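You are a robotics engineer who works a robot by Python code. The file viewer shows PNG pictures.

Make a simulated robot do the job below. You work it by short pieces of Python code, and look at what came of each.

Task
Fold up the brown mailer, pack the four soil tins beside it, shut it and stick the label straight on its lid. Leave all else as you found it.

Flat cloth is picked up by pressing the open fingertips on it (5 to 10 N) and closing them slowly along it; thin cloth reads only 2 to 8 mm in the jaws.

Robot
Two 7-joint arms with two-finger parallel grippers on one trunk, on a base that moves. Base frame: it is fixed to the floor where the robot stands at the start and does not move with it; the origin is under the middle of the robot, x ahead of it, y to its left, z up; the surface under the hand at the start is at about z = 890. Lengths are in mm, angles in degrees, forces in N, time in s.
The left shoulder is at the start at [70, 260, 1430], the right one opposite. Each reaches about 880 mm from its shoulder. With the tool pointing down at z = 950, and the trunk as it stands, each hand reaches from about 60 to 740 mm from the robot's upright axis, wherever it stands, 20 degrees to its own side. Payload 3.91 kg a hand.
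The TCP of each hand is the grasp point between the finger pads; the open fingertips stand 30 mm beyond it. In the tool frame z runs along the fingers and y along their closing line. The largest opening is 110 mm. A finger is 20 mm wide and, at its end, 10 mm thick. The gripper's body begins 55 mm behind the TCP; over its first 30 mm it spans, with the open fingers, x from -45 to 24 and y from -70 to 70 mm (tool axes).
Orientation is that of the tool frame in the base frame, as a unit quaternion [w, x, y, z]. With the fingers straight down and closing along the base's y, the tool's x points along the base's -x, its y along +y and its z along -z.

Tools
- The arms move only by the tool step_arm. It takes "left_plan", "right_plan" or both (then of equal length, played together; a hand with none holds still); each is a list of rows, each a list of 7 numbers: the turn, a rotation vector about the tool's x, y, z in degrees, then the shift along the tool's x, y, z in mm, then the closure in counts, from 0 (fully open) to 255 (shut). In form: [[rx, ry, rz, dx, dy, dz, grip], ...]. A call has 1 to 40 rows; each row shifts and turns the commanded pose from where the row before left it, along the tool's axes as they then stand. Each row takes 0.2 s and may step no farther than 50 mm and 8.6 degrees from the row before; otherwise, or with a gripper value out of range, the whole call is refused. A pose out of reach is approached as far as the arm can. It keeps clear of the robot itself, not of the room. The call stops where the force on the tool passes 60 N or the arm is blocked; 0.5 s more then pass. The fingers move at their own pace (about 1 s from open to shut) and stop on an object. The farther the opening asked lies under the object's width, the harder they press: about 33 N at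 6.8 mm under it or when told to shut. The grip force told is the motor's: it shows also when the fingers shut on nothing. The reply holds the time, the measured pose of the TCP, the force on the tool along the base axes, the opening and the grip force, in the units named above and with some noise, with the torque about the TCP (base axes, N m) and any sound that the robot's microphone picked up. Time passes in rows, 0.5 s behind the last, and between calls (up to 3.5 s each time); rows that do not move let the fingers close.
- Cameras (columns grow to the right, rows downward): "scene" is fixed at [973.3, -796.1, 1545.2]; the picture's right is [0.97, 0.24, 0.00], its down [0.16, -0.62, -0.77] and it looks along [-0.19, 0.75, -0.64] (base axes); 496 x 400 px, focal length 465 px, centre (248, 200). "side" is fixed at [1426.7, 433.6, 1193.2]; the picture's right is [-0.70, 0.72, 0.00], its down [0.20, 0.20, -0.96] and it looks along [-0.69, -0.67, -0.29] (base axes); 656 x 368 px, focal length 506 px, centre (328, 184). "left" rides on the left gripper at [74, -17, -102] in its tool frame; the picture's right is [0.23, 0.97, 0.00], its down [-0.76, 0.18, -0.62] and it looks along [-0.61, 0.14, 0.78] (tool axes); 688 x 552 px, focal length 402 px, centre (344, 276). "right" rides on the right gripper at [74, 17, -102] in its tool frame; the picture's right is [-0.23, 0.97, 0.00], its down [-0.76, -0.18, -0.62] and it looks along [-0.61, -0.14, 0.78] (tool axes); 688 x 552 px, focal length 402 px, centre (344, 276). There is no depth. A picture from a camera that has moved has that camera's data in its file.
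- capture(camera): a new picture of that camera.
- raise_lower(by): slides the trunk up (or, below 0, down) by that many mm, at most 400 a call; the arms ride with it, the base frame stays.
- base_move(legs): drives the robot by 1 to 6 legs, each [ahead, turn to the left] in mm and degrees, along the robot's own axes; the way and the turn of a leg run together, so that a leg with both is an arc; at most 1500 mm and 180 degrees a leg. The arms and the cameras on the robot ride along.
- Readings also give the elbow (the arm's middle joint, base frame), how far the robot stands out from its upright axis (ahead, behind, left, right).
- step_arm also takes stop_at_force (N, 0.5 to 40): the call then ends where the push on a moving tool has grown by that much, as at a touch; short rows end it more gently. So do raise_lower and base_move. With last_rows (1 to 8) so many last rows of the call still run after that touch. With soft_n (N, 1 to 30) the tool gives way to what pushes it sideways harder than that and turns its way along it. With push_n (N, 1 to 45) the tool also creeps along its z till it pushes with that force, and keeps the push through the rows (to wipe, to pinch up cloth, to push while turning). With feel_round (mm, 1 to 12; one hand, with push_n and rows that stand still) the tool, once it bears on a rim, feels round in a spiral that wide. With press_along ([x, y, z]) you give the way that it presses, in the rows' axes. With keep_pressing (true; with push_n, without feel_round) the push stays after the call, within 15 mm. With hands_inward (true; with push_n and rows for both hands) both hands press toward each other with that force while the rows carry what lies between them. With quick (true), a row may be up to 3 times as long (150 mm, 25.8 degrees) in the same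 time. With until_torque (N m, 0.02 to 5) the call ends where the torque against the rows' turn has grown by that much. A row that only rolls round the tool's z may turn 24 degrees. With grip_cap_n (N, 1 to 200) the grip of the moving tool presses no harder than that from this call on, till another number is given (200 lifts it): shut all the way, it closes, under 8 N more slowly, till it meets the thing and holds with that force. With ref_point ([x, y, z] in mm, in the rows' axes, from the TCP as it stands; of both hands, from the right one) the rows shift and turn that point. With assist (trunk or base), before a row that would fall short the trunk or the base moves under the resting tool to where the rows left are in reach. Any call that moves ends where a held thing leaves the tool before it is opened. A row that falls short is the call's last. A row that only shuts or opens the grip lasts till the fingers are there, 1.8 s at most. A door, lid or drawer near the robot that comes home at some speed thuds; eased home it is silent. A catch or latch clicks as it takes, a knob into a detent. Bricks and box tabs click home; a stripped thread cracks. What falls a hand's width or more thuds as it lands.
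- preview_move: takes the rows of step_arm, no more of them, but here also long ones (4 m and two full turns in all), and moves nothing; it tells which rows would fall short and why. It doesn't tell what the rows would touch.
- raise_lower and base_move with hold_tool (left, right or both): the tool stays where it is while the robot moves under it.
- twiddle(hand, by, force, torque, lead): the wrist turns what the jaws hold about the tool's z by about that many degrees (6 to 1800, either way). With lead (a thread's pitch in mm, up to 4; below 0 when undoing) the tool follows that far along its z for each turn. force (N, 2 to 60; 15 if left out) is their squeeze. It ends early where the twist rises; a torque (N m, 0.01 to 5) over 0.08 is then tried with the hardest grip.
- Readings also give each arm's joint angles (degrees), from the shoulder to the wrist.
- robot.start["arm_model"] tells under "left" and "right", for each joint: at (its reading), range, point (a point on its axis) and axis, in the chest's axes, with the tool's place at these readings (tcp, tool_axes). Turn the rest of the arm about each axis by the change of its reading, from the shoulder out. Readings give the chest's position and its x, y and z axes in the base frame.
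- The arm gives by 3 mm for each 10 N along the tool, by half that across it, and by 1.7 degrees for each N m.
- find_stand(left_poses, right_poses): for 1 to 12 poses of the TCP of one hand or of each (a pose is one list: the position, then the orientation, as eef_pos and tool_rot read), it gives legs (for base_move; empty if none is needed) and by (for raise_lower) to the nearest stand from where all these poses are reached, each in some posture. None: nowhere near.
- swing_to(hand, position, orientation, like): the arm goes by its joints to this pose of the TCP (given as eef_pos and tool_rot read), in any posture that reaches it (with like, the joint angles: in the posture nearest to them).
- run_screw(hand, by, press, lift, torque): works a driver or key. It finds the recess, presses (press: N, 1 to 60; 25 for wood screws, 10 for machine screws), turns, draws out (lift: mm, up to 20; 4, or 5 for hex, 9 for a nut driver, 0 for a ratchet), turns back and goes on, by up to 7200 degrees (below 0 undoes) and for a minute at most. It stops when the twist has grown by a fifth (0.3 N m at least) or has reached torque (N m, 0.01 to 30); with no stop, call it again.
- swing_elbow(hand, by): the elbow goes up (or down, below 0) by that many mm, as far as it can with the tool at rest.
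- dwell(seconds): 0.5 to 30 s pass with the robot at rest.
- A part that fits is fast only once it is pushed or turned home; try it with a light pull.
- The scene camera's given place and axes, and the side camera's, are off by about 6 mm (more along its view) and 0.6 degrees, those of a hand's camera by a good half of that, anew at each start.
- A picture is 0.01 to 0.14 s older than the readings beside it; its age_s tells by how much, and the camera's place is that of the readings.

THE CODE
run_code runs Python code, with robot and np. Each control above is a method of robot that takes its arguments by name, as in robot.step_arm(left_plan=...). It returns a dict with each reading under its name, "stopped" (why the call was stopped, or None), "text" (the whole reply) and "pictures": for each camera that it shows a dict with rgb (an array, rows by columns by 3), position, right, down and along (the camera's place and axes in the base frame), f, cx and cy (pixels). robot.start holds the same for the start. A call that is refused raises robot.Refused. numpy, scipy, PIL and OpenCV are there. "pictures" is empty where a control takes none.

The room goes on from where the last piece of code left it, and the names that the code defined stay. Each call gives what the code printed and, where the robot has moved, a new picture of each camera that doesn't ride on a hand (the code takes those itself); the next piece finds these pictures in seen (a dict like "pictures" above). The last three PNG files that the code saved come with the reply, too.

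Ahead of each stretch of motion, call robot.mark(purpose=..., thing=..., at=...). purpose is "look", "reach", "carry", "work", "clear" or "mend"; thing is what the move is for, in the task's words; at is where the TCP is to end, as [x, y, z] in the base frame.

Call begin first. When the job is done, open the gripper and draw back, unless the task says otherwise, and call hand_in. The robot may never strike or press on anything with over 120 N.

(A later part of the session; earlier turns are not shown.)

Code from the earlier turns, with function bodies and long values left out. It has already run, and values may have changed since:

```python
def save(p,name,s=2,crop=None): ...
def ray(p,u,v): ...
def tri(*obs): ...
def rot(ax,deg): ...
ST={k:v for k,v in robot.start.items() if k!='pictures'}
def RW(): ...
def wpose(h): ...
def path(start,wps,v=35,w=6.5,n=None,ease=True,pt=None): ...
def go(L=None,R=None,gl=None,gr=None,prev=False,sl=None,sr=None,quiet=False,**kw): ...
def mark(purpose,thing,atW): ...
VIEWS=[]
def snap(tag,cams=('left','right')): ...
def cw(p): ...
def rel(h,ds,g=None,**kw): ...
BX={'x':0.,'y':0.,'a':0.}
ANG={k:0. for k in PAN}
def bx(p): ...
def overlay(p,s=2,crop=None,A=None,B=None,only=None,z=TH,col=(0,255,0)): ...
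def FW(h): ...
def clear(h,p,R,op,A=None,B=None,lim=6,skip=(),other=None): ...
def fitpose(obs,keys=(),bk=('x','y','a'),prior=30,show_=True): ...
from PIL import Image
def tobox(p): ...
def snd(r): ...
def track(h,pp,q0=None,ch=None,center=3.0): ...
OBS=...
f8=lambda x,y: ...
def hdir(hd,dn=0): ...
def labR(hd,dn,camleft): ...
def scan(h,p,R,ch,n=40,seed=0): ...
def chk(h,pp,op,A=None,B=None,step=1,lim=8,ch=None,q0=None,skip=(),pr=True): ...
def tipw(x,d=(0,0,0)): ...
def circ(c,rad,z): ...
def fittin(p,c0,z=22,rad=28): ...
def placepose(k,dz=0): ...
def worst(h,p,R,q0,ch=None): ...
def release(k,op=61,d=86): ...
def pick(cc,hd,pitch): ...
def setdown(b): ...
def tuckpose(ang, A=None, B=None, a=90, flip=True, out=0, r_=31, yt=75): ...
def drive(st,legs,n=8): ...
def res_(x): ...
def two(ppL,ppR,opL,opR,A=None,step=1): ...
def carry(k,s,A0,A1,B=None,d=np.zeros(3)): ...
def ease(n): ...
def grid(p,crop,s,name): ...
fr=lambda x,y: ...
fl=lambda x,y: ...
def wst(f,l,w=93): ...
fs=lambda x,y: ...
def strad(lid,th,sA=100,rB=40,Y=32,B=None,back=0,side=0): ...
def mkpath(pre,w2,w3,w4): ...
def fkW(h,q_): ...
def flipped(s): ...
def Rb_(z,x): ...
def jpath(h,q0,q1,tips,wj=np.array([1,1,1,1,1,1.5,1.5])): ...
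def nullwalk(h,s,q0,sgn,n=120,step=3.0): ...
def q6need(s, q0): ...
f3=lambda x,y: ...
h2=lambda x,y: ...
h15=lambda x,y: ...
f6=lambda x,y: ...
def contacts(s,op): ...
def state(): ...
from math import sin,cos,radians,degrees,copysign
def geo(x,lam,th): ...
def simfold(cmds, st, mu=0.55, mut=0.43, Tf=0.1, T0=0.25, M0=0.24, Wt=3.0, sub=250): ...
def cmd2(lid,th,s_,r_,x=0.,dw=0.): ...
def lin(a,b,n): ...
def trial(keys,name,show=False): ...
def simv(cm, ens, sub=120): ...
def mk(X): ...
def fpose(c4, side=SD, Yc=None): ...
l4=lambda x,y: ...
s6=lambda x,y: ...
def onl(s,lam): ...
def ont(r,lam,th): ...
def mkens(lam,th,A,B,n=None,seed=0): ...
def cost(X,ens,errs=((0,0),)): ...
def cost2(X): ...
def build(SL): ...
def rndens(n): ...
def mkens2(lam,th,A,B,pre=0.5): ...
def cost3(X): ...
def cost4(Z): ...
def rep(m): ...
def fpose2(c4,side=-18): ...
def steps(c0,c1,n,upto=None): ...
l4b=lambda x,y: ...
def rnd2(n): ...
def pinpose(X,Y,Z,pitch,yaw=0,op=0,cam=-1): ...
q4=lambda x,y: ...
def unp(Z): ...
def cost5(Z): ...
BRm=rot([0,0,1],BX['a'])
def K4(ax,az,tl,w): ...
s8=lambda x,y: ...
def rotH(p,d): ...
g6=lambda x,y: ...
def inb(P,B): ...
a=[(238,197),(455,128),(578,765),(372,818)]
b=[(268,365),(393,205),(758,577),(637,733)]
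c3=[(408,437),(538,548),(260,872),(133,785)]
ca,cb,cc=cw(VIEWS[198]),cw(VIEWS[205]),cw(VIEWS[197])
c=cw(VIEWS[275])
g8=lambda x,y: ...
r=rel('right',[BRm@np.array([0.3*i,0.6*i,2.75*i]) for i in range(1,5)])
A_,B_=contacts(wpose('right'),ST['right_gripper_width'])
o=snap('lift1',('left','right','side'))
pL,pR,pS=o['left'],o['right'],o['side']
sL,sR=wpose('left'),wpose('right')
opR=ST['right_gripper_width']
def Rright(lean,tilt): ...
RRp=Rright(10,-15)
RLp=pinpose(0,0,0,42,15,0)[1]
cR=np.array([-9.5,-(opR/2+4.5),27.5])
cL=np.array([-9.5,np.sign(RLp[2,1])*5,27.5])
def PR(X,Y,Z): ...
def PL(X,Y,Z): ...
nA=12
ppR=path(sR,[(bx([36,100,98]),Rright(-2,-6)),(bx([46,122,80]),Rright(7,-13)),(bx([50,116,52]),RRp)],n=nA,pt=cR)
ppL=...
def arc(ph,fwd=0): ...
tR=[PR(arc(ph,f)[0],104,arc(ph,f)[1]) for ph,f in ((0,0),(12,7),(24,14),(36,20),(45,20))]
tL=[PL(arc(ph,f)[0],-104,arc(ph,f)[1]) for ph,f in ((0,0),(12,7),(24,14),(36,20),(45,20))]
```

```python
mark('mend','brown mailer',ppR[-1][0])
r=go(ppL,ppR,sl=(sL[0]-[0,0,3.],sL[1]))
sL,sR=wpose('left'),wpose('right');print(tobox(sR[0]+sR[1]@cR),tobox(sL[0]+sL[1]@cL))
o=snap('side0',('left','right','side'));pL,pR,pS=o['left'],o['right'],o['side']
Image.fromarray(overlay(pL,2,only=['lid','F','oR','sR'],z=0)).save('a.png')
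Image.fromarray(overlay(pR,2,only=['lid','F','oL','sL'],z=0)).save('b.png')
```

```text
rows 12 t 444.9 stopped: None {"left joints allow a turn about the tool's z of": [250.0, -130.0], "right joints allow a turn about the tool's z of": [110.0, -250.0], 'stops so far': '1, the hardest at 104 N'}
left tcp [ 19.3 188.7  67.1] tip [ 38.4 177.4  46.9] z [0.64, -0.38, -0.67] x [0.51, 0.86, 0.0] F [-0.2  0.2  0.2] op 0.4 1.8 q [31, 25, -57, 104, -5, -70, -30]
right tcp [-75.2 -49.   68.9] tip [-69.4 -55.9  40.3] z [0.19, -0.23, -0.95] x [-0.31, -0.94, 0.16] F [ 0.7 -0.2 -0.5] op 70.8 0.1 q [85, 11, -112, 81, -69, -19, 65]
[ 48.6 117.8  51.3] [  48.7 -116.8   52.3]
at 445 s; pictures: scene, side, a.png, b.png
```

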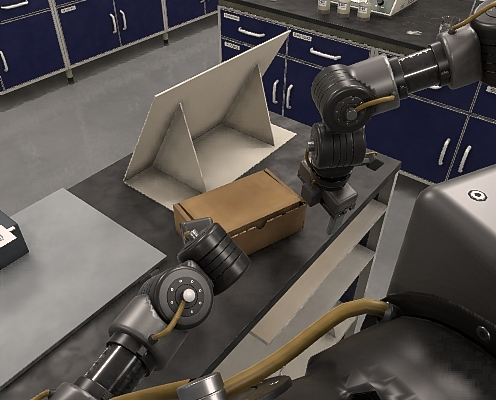

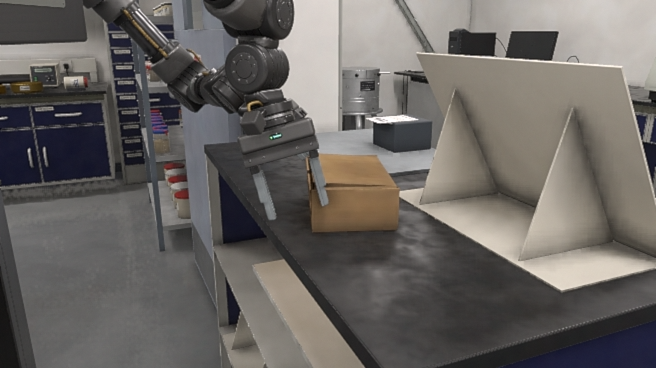

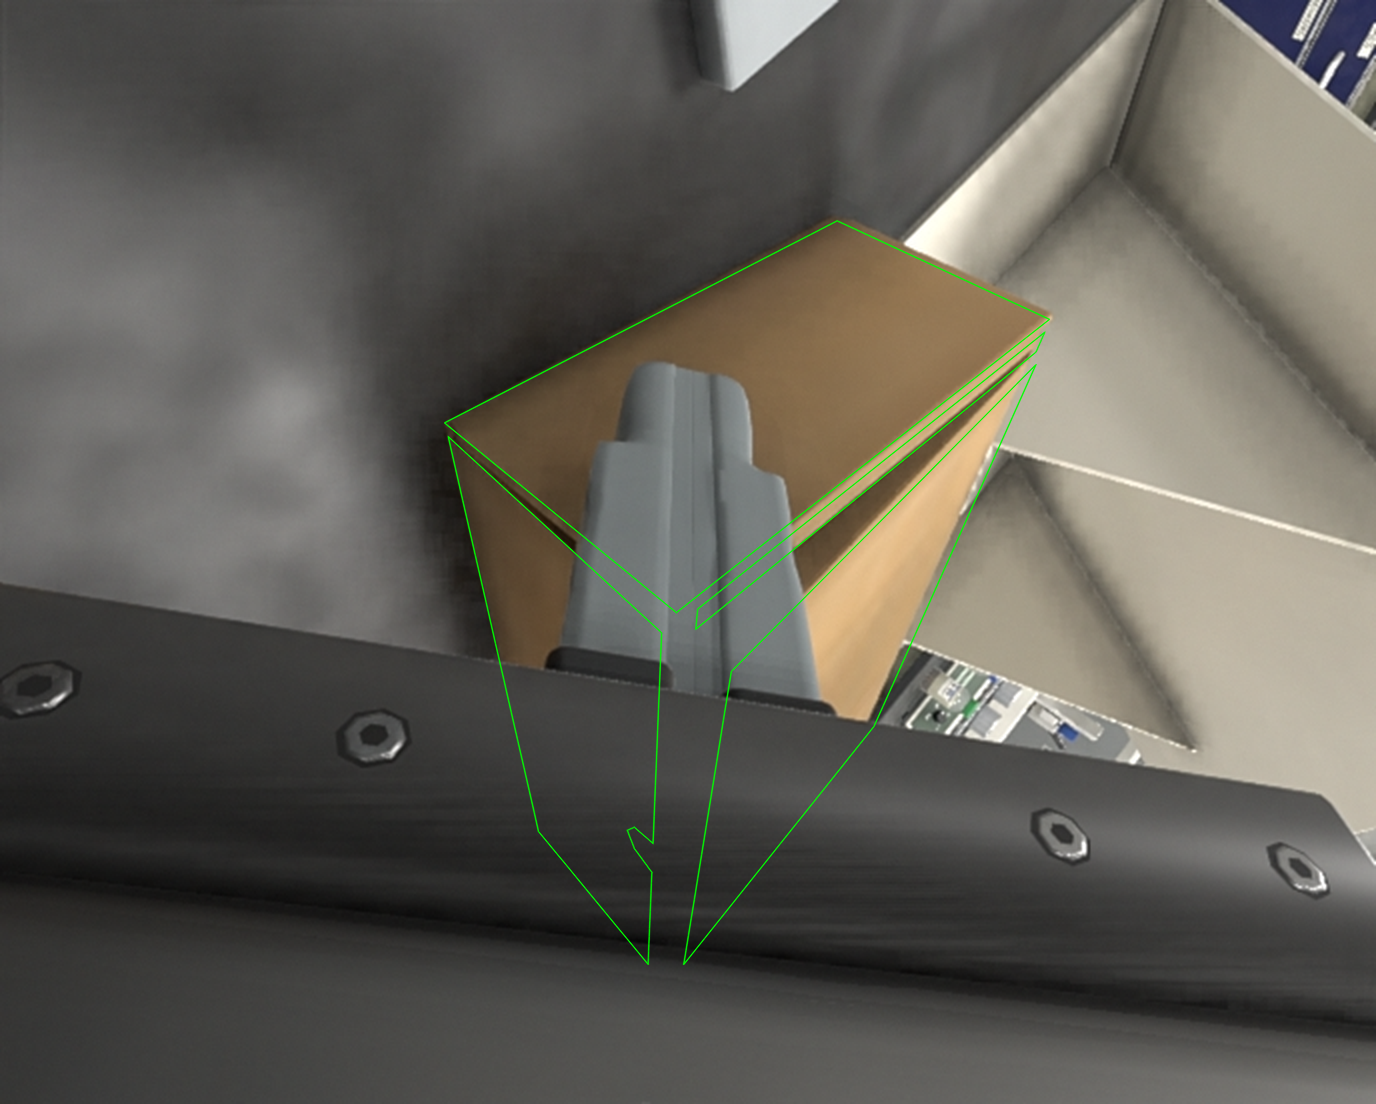

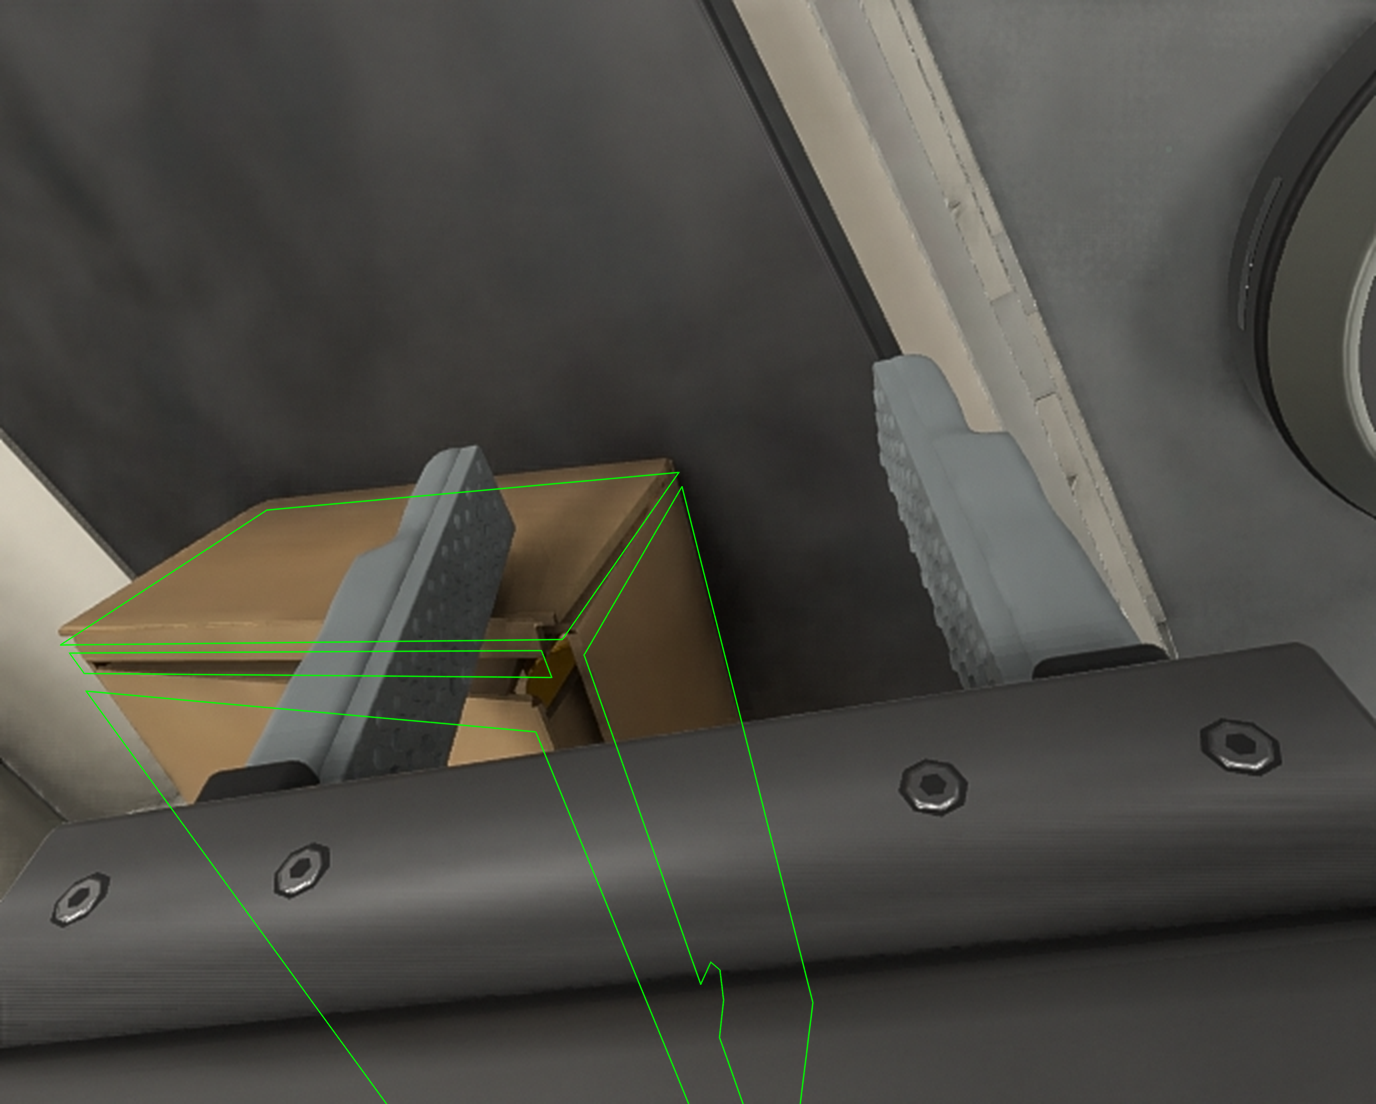

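```python
def both(dL,dR,**kw):
    a,b=wpose('left'),wpose('right')
    return go([(a[0]+BRm@np.array(d,float),a[1]) for d in dL],[(b[0]+BRm@np.array(d,float),b[1]) for d in dR],**kw)
fr=(.3,.55,.8,1,1,1)
r=both([[1*f,13*f,0] for f in fr],[[1*f,-11.5*f,1*f] for f in fr],stop_at_force=24)
sL,sR=wpose('left'),wpose('right');print(tobox(sR[0]+sR[1]@cR),tobox(sL[0]+sL[1]@cL))
fb=lambda h:(np.array(ST[h+'_ft_force'])@RW()@BRm).round(1)
print(fb('left'),fb('right'))
o=snap('pinch0',('left','right','side'));pL,pR,pS=o['left'],o['right'],o['side'];pR0=pR
grid(pR,(220,270,340,390),8,'b.png');save(pL,'a.png',1.5)
```

```text
rows 6 t 446.3 stopped: None {'left_mean force': [-6.85, -9.04, 1.15], 'right_mean force': [8.1, 7.77, 2.76], "left joints allow a turn about the tool's z of": [250.0, -130.0], "right joints allow a turn about the tool's z of": [110.0, -250.0], 'stops so far': '1, the hardest at 104 N'}
left tcp [ 15.6 182.2  67.6] tip [ 34.9 171.3  47.3] z [0.64, -0.36, -0.68] x [0.5, 0.87, 0.01] F [ 1.8 12.2  2. ] op 0.4 1.6 q [33, 24, -60, 103, -2, -72, -30]
right tcp [-73.9 -43.1  69.5] tip [-68.2 -50.5  41. ] z [0.19, -0.25, -0.95] x [-0.33, -0.93, 0.17] F [ -4.6 -10.2   3.3] op 70.8 0.0 q [85, 9, -111, 80, -71, -19, 67]
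[ 48.8 112.9  52. ] [  50.3 -109.9   52.6]
[  1.6 -12.2   2. ] [ 1.6 11.1  3.3]
at 446 s; pictures: scene, side, b.png, a.png
```

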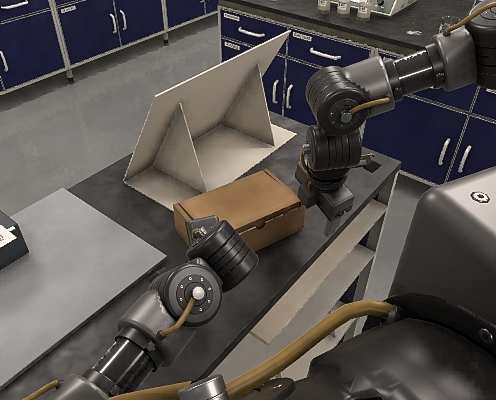

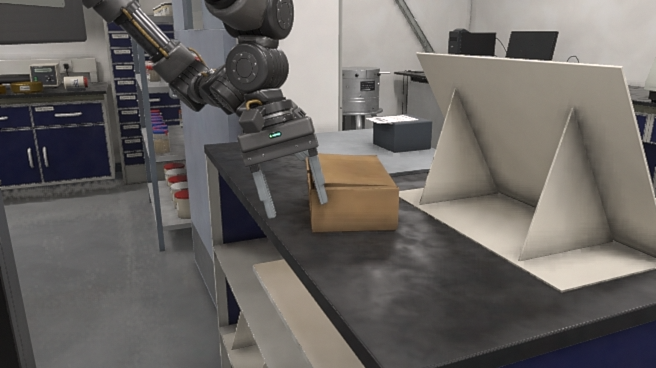

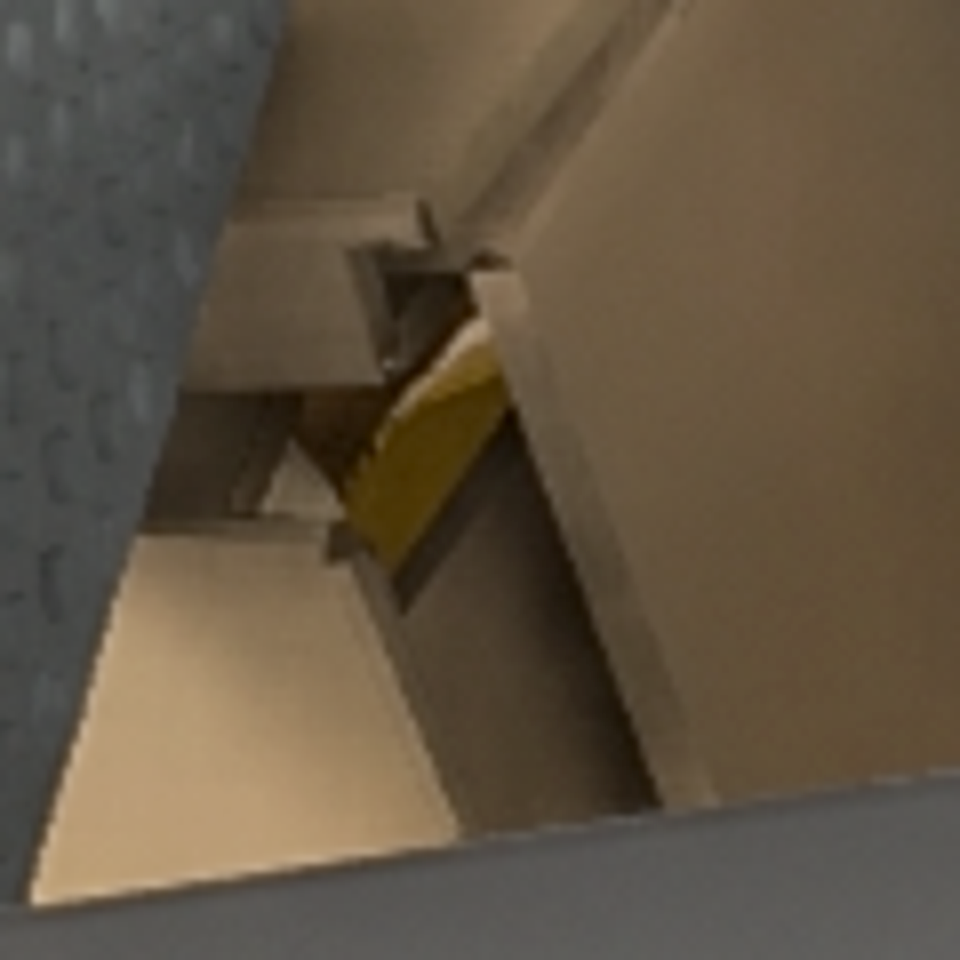

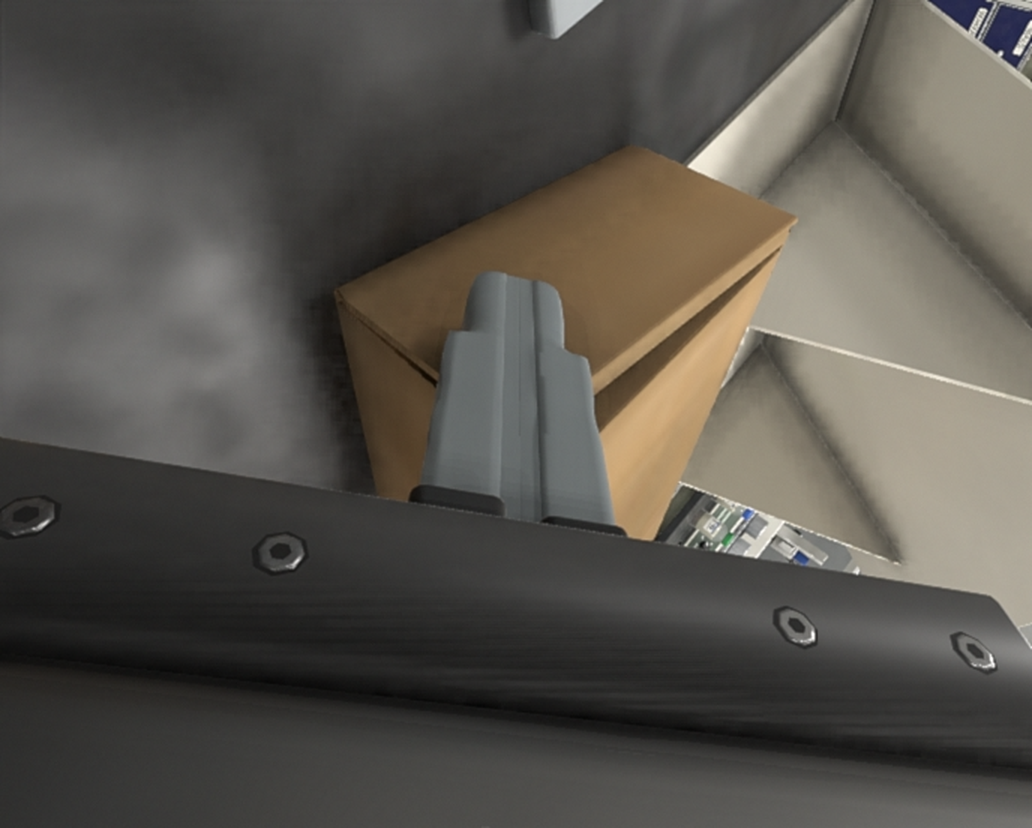

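```python
a0=np.array(arc(0));xs=np.arange(1,11)/10;es=0.5*xs+0.5*(3*xs**2-2*xs**3)
ds=[np.array(arc(41*e,18*e))-a0 for e in es];dd=[[d[0],0,d[1]] for d in ds];print(np.array(dd))
mark('mend','brown mailer',sR[0]+BRm@dd[-1])
r=both(dd+[dd[-1]],dd+[dd[-1]]);print(snd(r),fb('left'),fb('right'))
o=snap('tilt',('left','right','side'));pL,pR,pS=o['left'],o['right'],o['side']
save(pR,'b.png',2);save(pL,'a.png',1.5);grid(pS,(260,90,420,240),6,'c.png')
```

```text
[[ -1.4   0.    5.3]
 [ -3.6   0.   12.5]
 [ -6.9   0.   20.8]
 [-11.3   0.   29.5]
 [-16.7   0.   38. ]
 [-22.8   0.   45.9]
 [-29.2   0.   52.6]
 [-35.5   0.   58. ]
 [-40.9   0.   62. ]
 [-45.1   0.   64.7]]
rows 11 t 448.8 stopped: None {"left joints allow a turn about the tool's z of": [250.0, -140.0], "right joints allow a turn about the tool's z of": [110.0, -250.0], 'stops so far': '1, the hardest at 104 N'}
left tcp [ 61.4 167.4 129. ] tip [ 80.7 156.7 108.6] z [0.64, -0.36, -0.68] x [0.5, 0.87, 0.01] F [ 4.4 13.5 -2.6] op 0.4 1.7 q [31, 14, -36, 101, -22, -77, -35]
right tcp [-31.1 -55.6 133.6] tip [-25.6 -63.1 105.1] z [0.18, -0.25, -0.95] x [-0.34, -0.92, 0.18] F [ -4.8 -13.9   0.8] op 70.8 0.1 q [93, 6, -113, 73, -71, -8, 63]
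[]
None [ -0.5 -14.2  -2.6] [ 0.7 14.7  0.8]
at 449 s; pictures: scene, side, b.png, a.png, c.png
```

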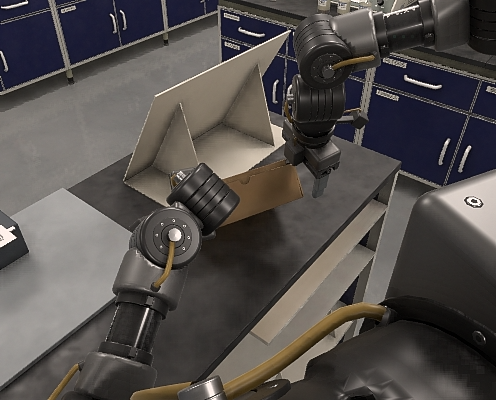

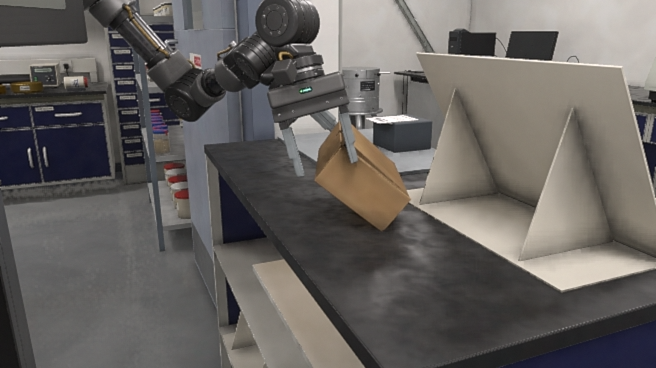

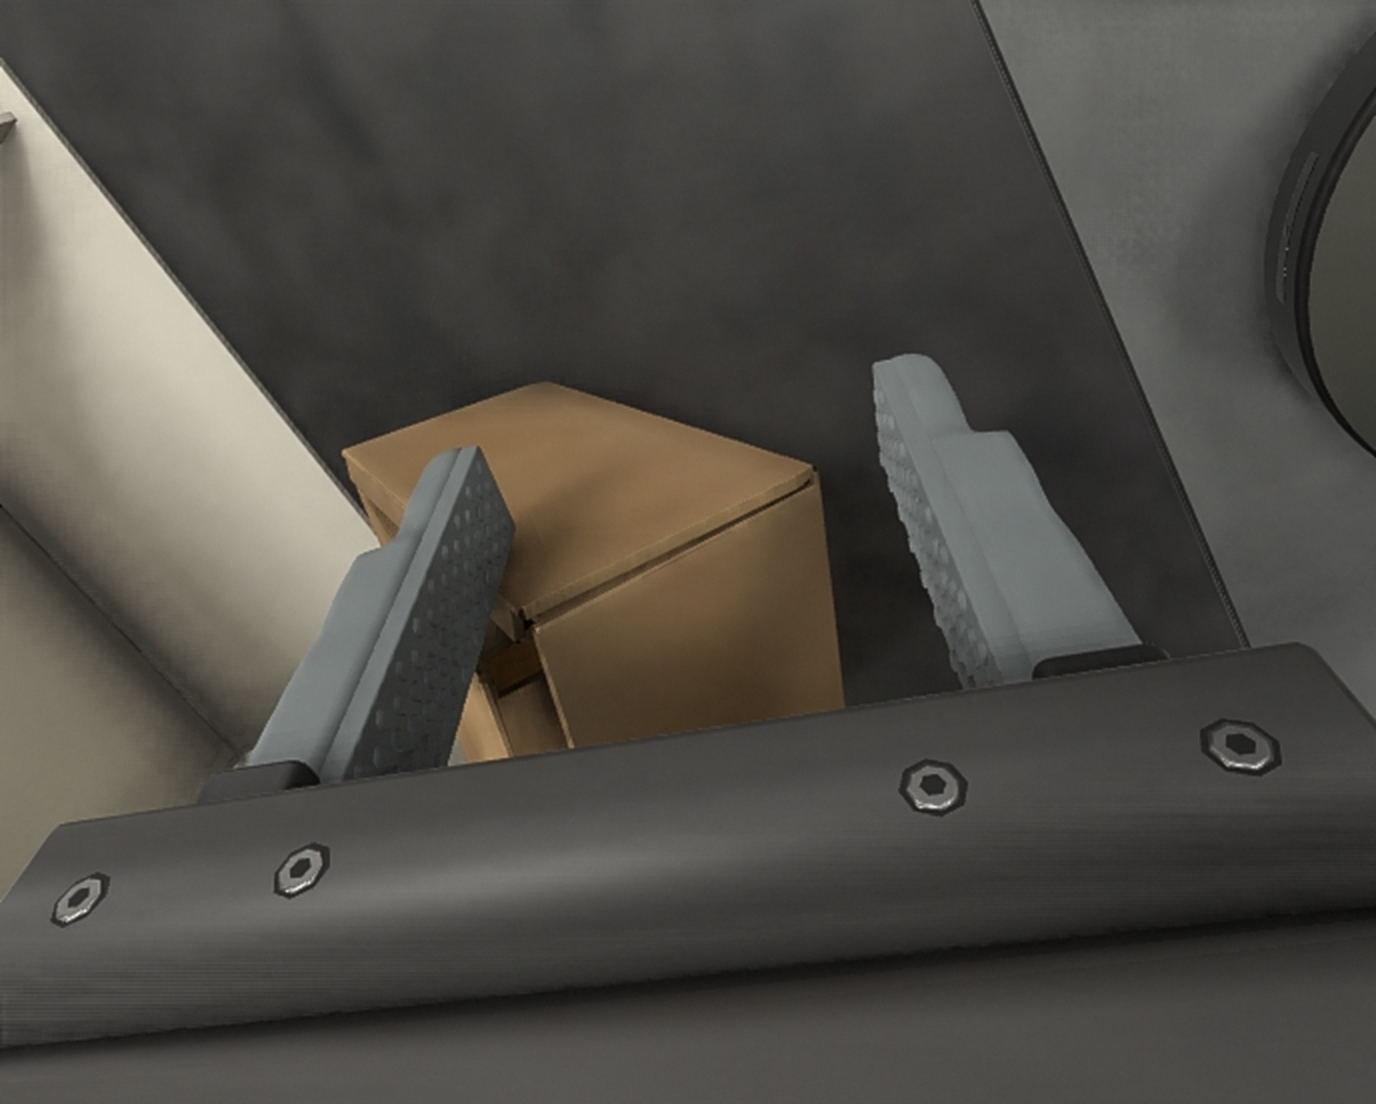

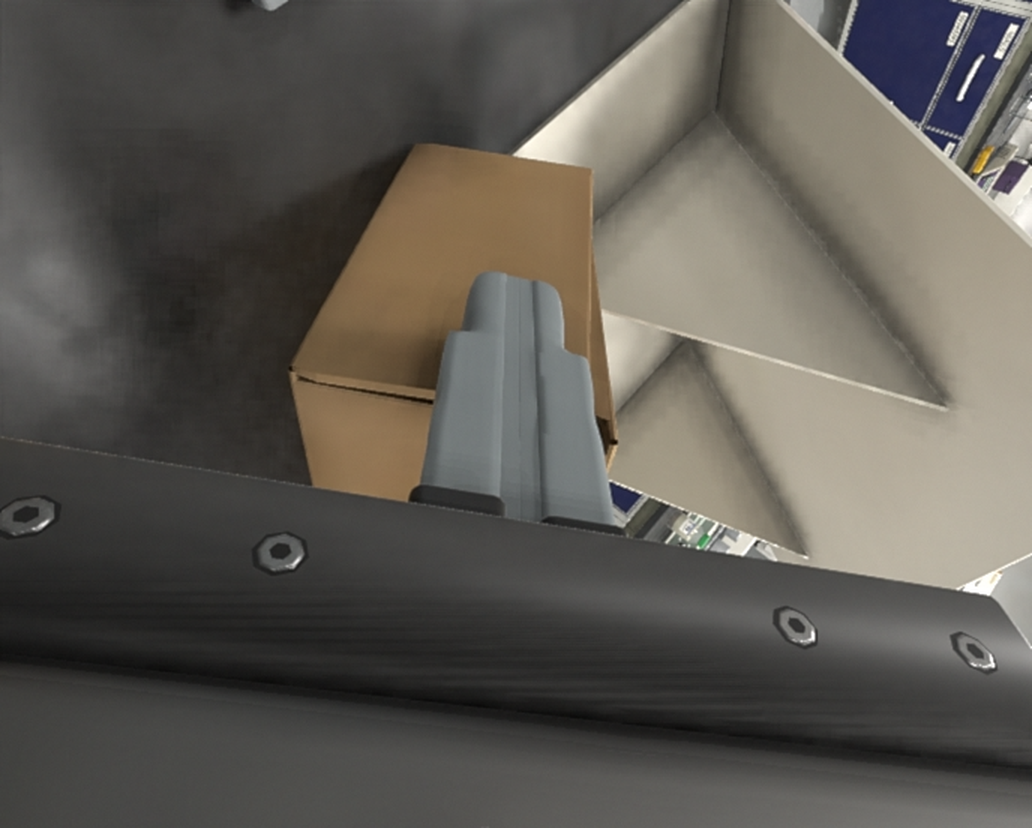

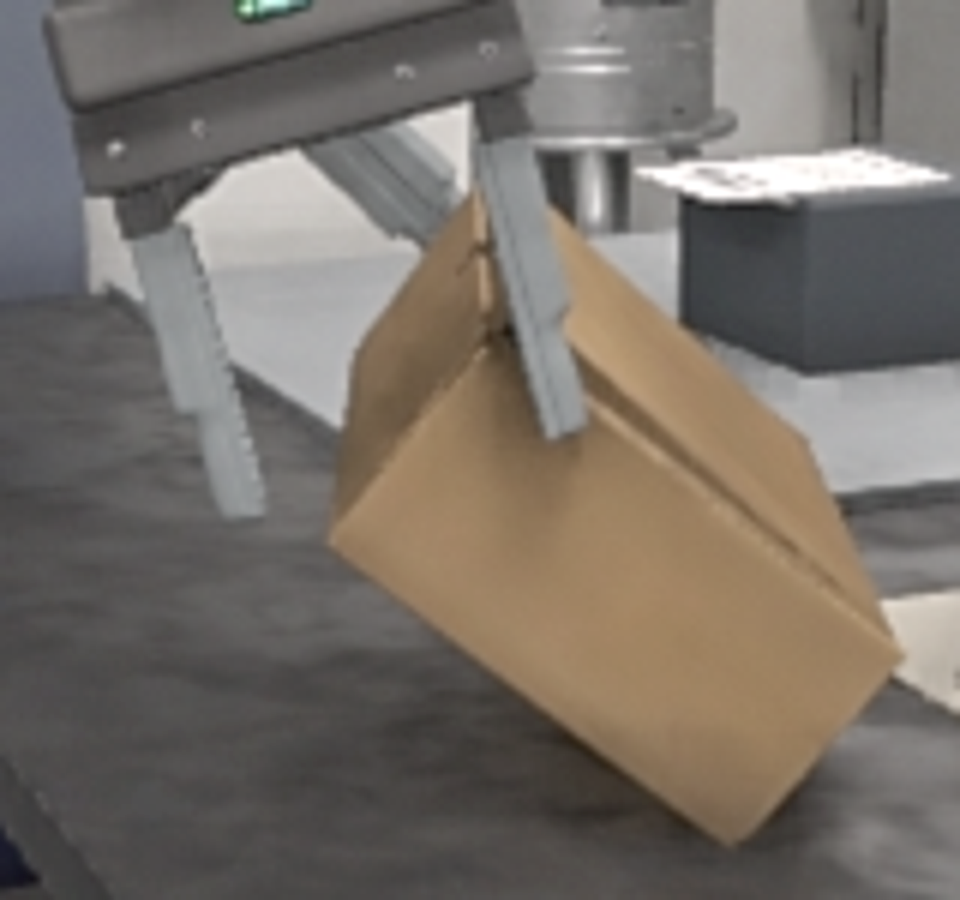

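```python
a1=np.array(arc(41,18));es=0.3*xs+0.7*(3*xs**2-2*xs**3)
ds=[np.array(arc(41*(1-e),18))-a1 for e in es];dd=[[d[0],0,d[1]] for d in ds]
sR=wpose('right');mark('mend','brown mailer',sR[0]+BRm@dd[-1])
r=both(dd,dd);print(snd(r),fb('left'),fb('right'))
o=snap('down',('left','right','side'));pL,pR,pS=o['left'],o['right'],o['side']
grid(pR,(220,270,340,390),8,'b.png');save(pL,'a.png',1.5);grid(pS,(260,110,420,250),6,'c.png')
```

```text
rows 10 t 451.1 stopped: None {"left joints allow a turn about the tool's z of": [260.0, -150.0], "right joints allow a turn about the tool's z of": [100.0, -260.0], 'stops so far': '1, the hardest at 104 N'}
left tcp [  1.3 185.4  66.3] tip [ 20.6 174.5  46.2] z [0.65, -0.36, -0.67] x [0.5, 0.87, 0.01] F [5.1 9.8 4.8] op 0.4 2.4 q [34, 26, -65, 106, 0, -74, -27]
right tcp [-90.3 -39.3  70.1] tip [-84.5 -46.8  41.6] z [0.19, -0.25, -0.95] x [-0.33, -0.93, 0.18] F [ -2.8 -12.6   4.2] op 71.2 1.1 q [87, 9, -115, 86, -69, -19, 73]
[]
None [ -2.2 -10.9   4.8] [-0.8 12.8  4.2]
at 451 s; pictures: scene, side, b.png, a.png, c.png
```

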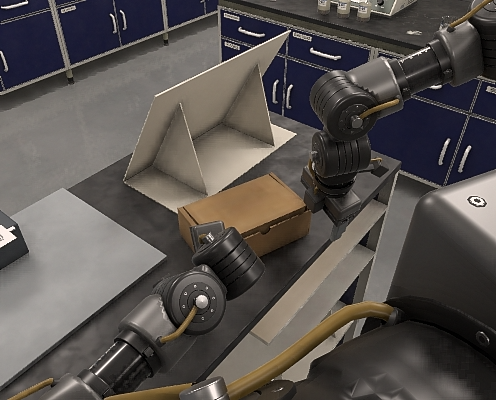

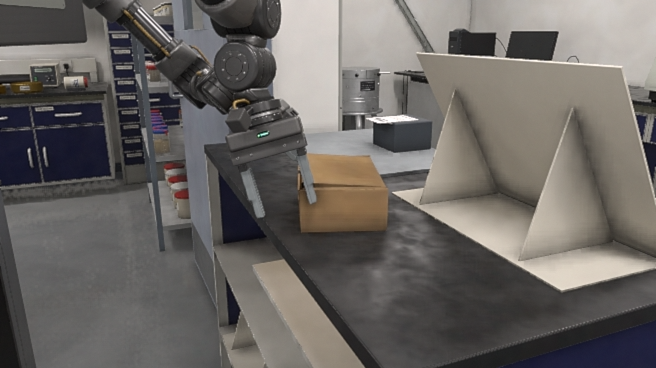

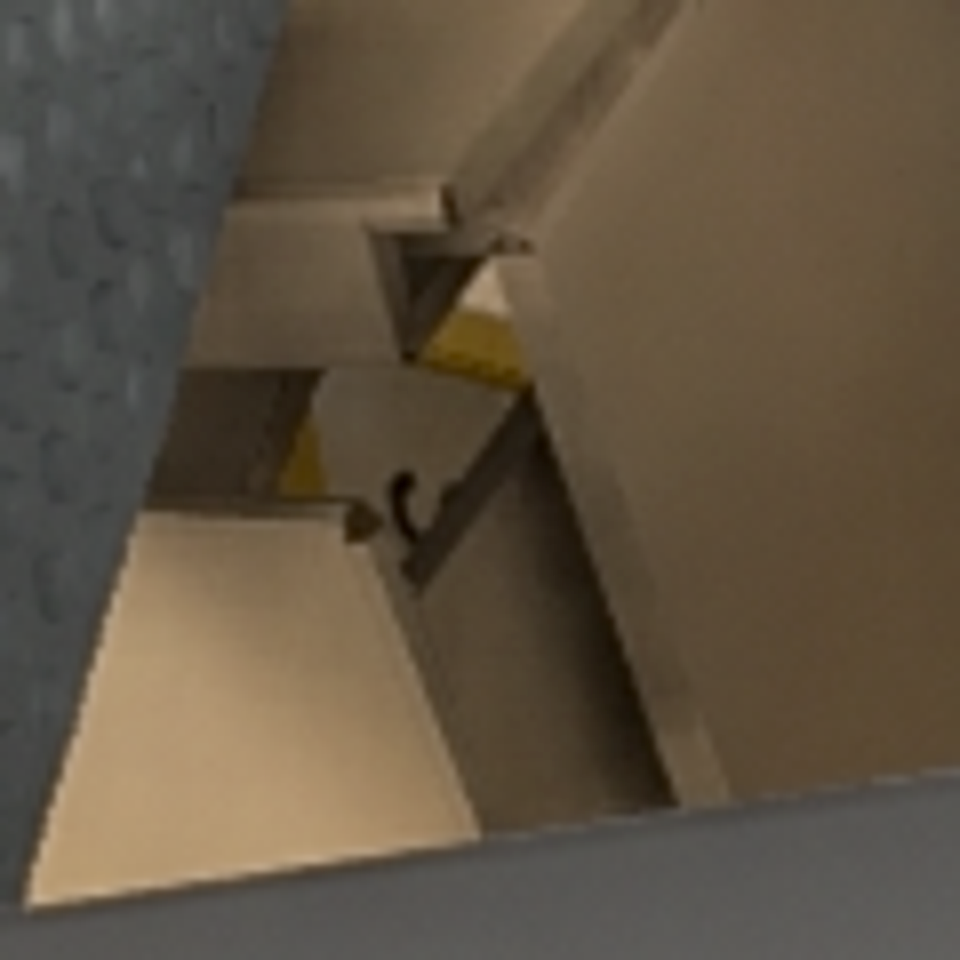

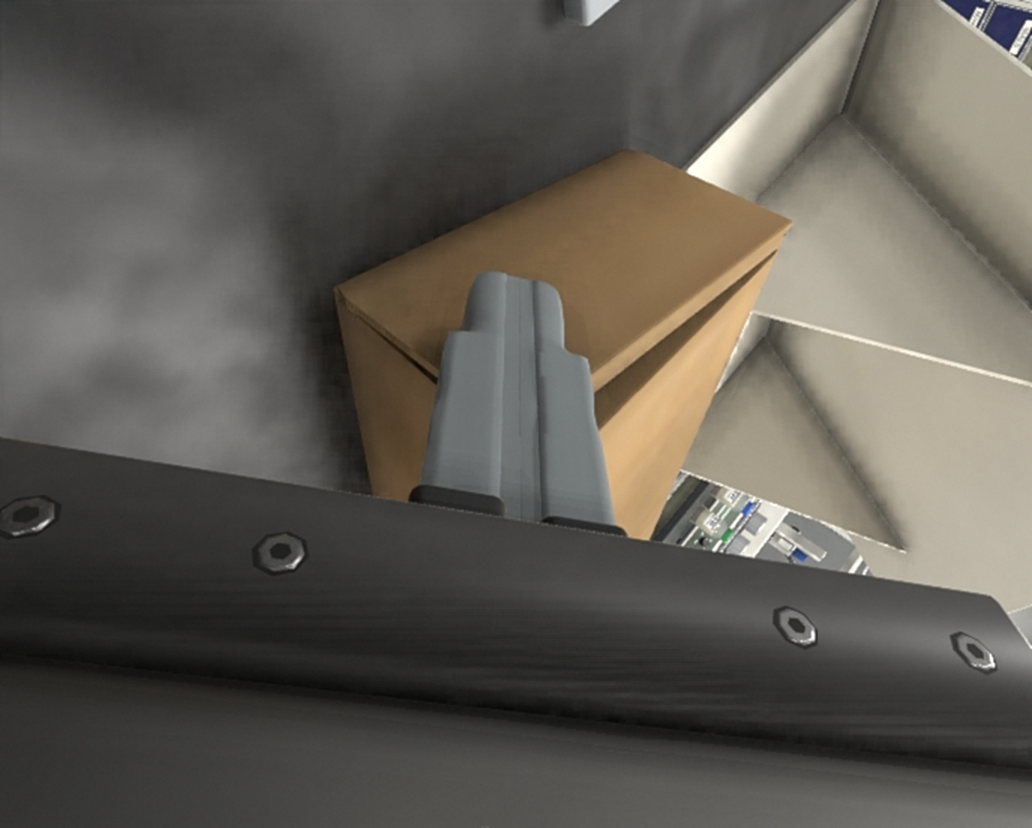

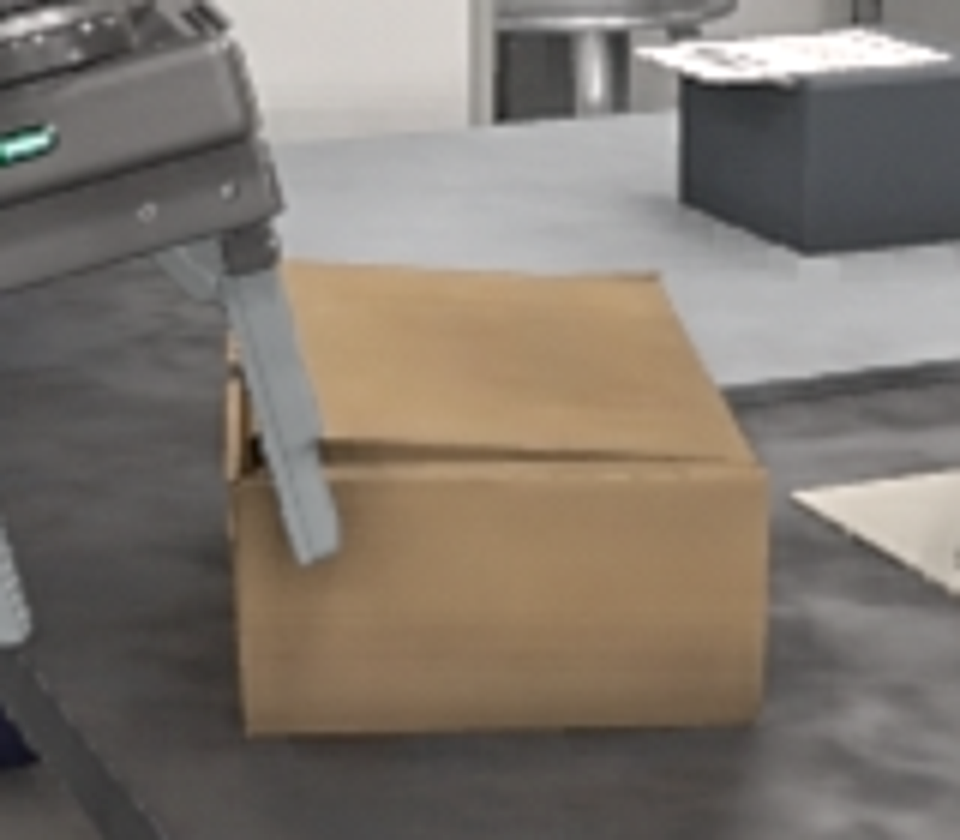

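```python
s6b=lambda x,y:np.array([260+x/6,110+y/6])
BX.update(x=BX['x']-17,y=BX['y']+4)
fitpose([(pS,'oL',(67.5,175.5,0),s6b(240,483)),(pS,'oL',(-67.5,175.5,0),s6b(768,473)),(pS,'oL',(67.5,107.5,0),s6b(247,735)),(pL,'oR',(67.5,-107.5,0),h15(340,290)),(pL,'oR',(-67.5,-107.5,0),h15(630,150)),(pL,'oR',(-67.5,-175.5,0),h15(792,224))],bk=('x','y','a'))
BRm=rot([0,0,1],BX['a']);sL,sR=wpose('left'),wpose('right');opR=ST['right_gripper_width']
print(tobox(sR[0]+sR[1]@cR),tobox(sL[0]+sL[1]@cL))
sLc=(sL[0]+BRm@[0,6,-2],sL[1]);sRc=(sR[0]+BRm@[0,-6,-2],sR[1])
RRq=Rright(4,-10);cA=np.array([0,-(opR/2+2),29.5])
tR0=tobox(sR[0]+sR[1]@cA)
ppR=path(sRc,[(bx(tR0+[0,9,6]),sR[1]),(bx([52,124,84]),sR[1]),(bx([50,85,96]),RRq),(bx([48,30,90]),RRq),(bx([48,25,83]),RRq)],n=10,pt=cA)
ppL=path(sLc,[(bx([50,-120,57]),sL[1]),(bx([30,-128,92]),pinpose(0,0,0,42,10,0)[1])],n=7,pt=cL)
chk('right',ppR,opR,lim=5);two(ppL,ppR,0,opR,step=2);print([clear('left',*p,0,lim=5) for p in ppL])
r=go(ppL,ppR,prev=True,sl=sLc,sr=sRc)
if 'every row' in r['text']:
    mark('work','brown mailer',ppR[-1][0])
    r=go(ppL,ppR,sl=sLc,sr=sRc)
    sR=wpose('right');print(tobox(sR[0]+sR[1]@cA))
    o=snap('pre-press',('left','right','side'));pL,pR,pS=o['left'],o['right'],o['side']
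    save(pL,'a.png',2);save(pR,'b.png',1.5)
```

```text
pose {'x': 33.7, 'y': 45.7, 'a': 163.1}
res [0.2 0.5 0.6 1.9 1.3 0.5]
[ 47.8 113.1  52.8] [  50.6 -109.8   51.5]
0 [917. 289.  45.] q [87, 11, -114, 86, -70, -19, 72] e 0.0 arm-box 91 arm-room 258 hand-room 481 []
1 [918. 290.  55.] q [88, 11, -114, 87, -71, -19, 72] e 0.0 arm-box 100 arm-room 259 hand-room 484 []
2 [917. 285.  72.] q [91, 10, -115, 89, -71, -16, 75] e 0.0 arm-box 116 arm-room 259 hand-room 482 []
3 [915. 275.  81.] q [92, 10, -114, 89, -70, -13, 74] e 0.0 arm-box 125 arm-room 254 hand-room 477 []
4 [908. 258.  87.] q [92, 10, -113, 87, -69, -9, 72] e 0.0 arm-box 131 arm-room 243 hand-room 465 []
5 [901. 242.  89.] q [92, 8, -112, 85, -69, -7, 71] e 0.0 arm-box 133 arm-room 234 hand-room 451 []
6 [894. 225.  89.] q [92, 5, -112, 83, -69, -6, 72] e 0.0 arm-box 132 arm-room 227 hand-room 435 []
7 [888. 209.  87.] q [92, 3, -112, 81, -69, -6, 73] e 0.0 arm-box 130 arm-room 221 hand-room 419 []
8 [883. 197.  84.] q [91, 1, -112, 80, -69, -6, 73] e 0.0 arm-box 127 arm-room 216 hand-room 408 []
9 [881. 191.  76.] q [90, 0, -113, 78, -69, -6, 73] e 0.0 arm-box 120 arm-room 214 hand-room 401 []
hands [145, 153, 145, 112, 83]
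[[('f+', 'eFR', 4.4), ('f+', 'oR', 1.4), ('f-', 'oR', 2.8)], [], [], [], [], [], []]
PREVIEW 10 every row is in reach
rows 10 t 453.6 stopped: None {"left joints allow a turn about the tool's z of": [260.0, -170.0], "right joints allow a turn about the tool's z of": [100.0, -260.0], 'stops so far': '1, the hardest at 104 N'}
left tcp [ 24.6 195.2 109.2] tip [ 44.2 184.6  89.1] z [0.65, -0.35, -0.67] x [0.47, 0.88, -0.0] F [ 0.6 -0.   0.1] op 0.4 2.0 q [29, 22, -46, 109, -13, -77, -30]
right tcp [-62.6  50.8 108.2] tip [-58.3  47.7  78.7] z [0.14, -0.11, -0.98] x [-0.29, -0.96, 0.06] F [ 0.4 -0.3 -0.4] op 71.2 0.0 q [89, 1, -110, 79, -71, -8, 72]
[51.5 24.3 85.4]
at 454 s; pictures: scene, side, a.png, b.png
```

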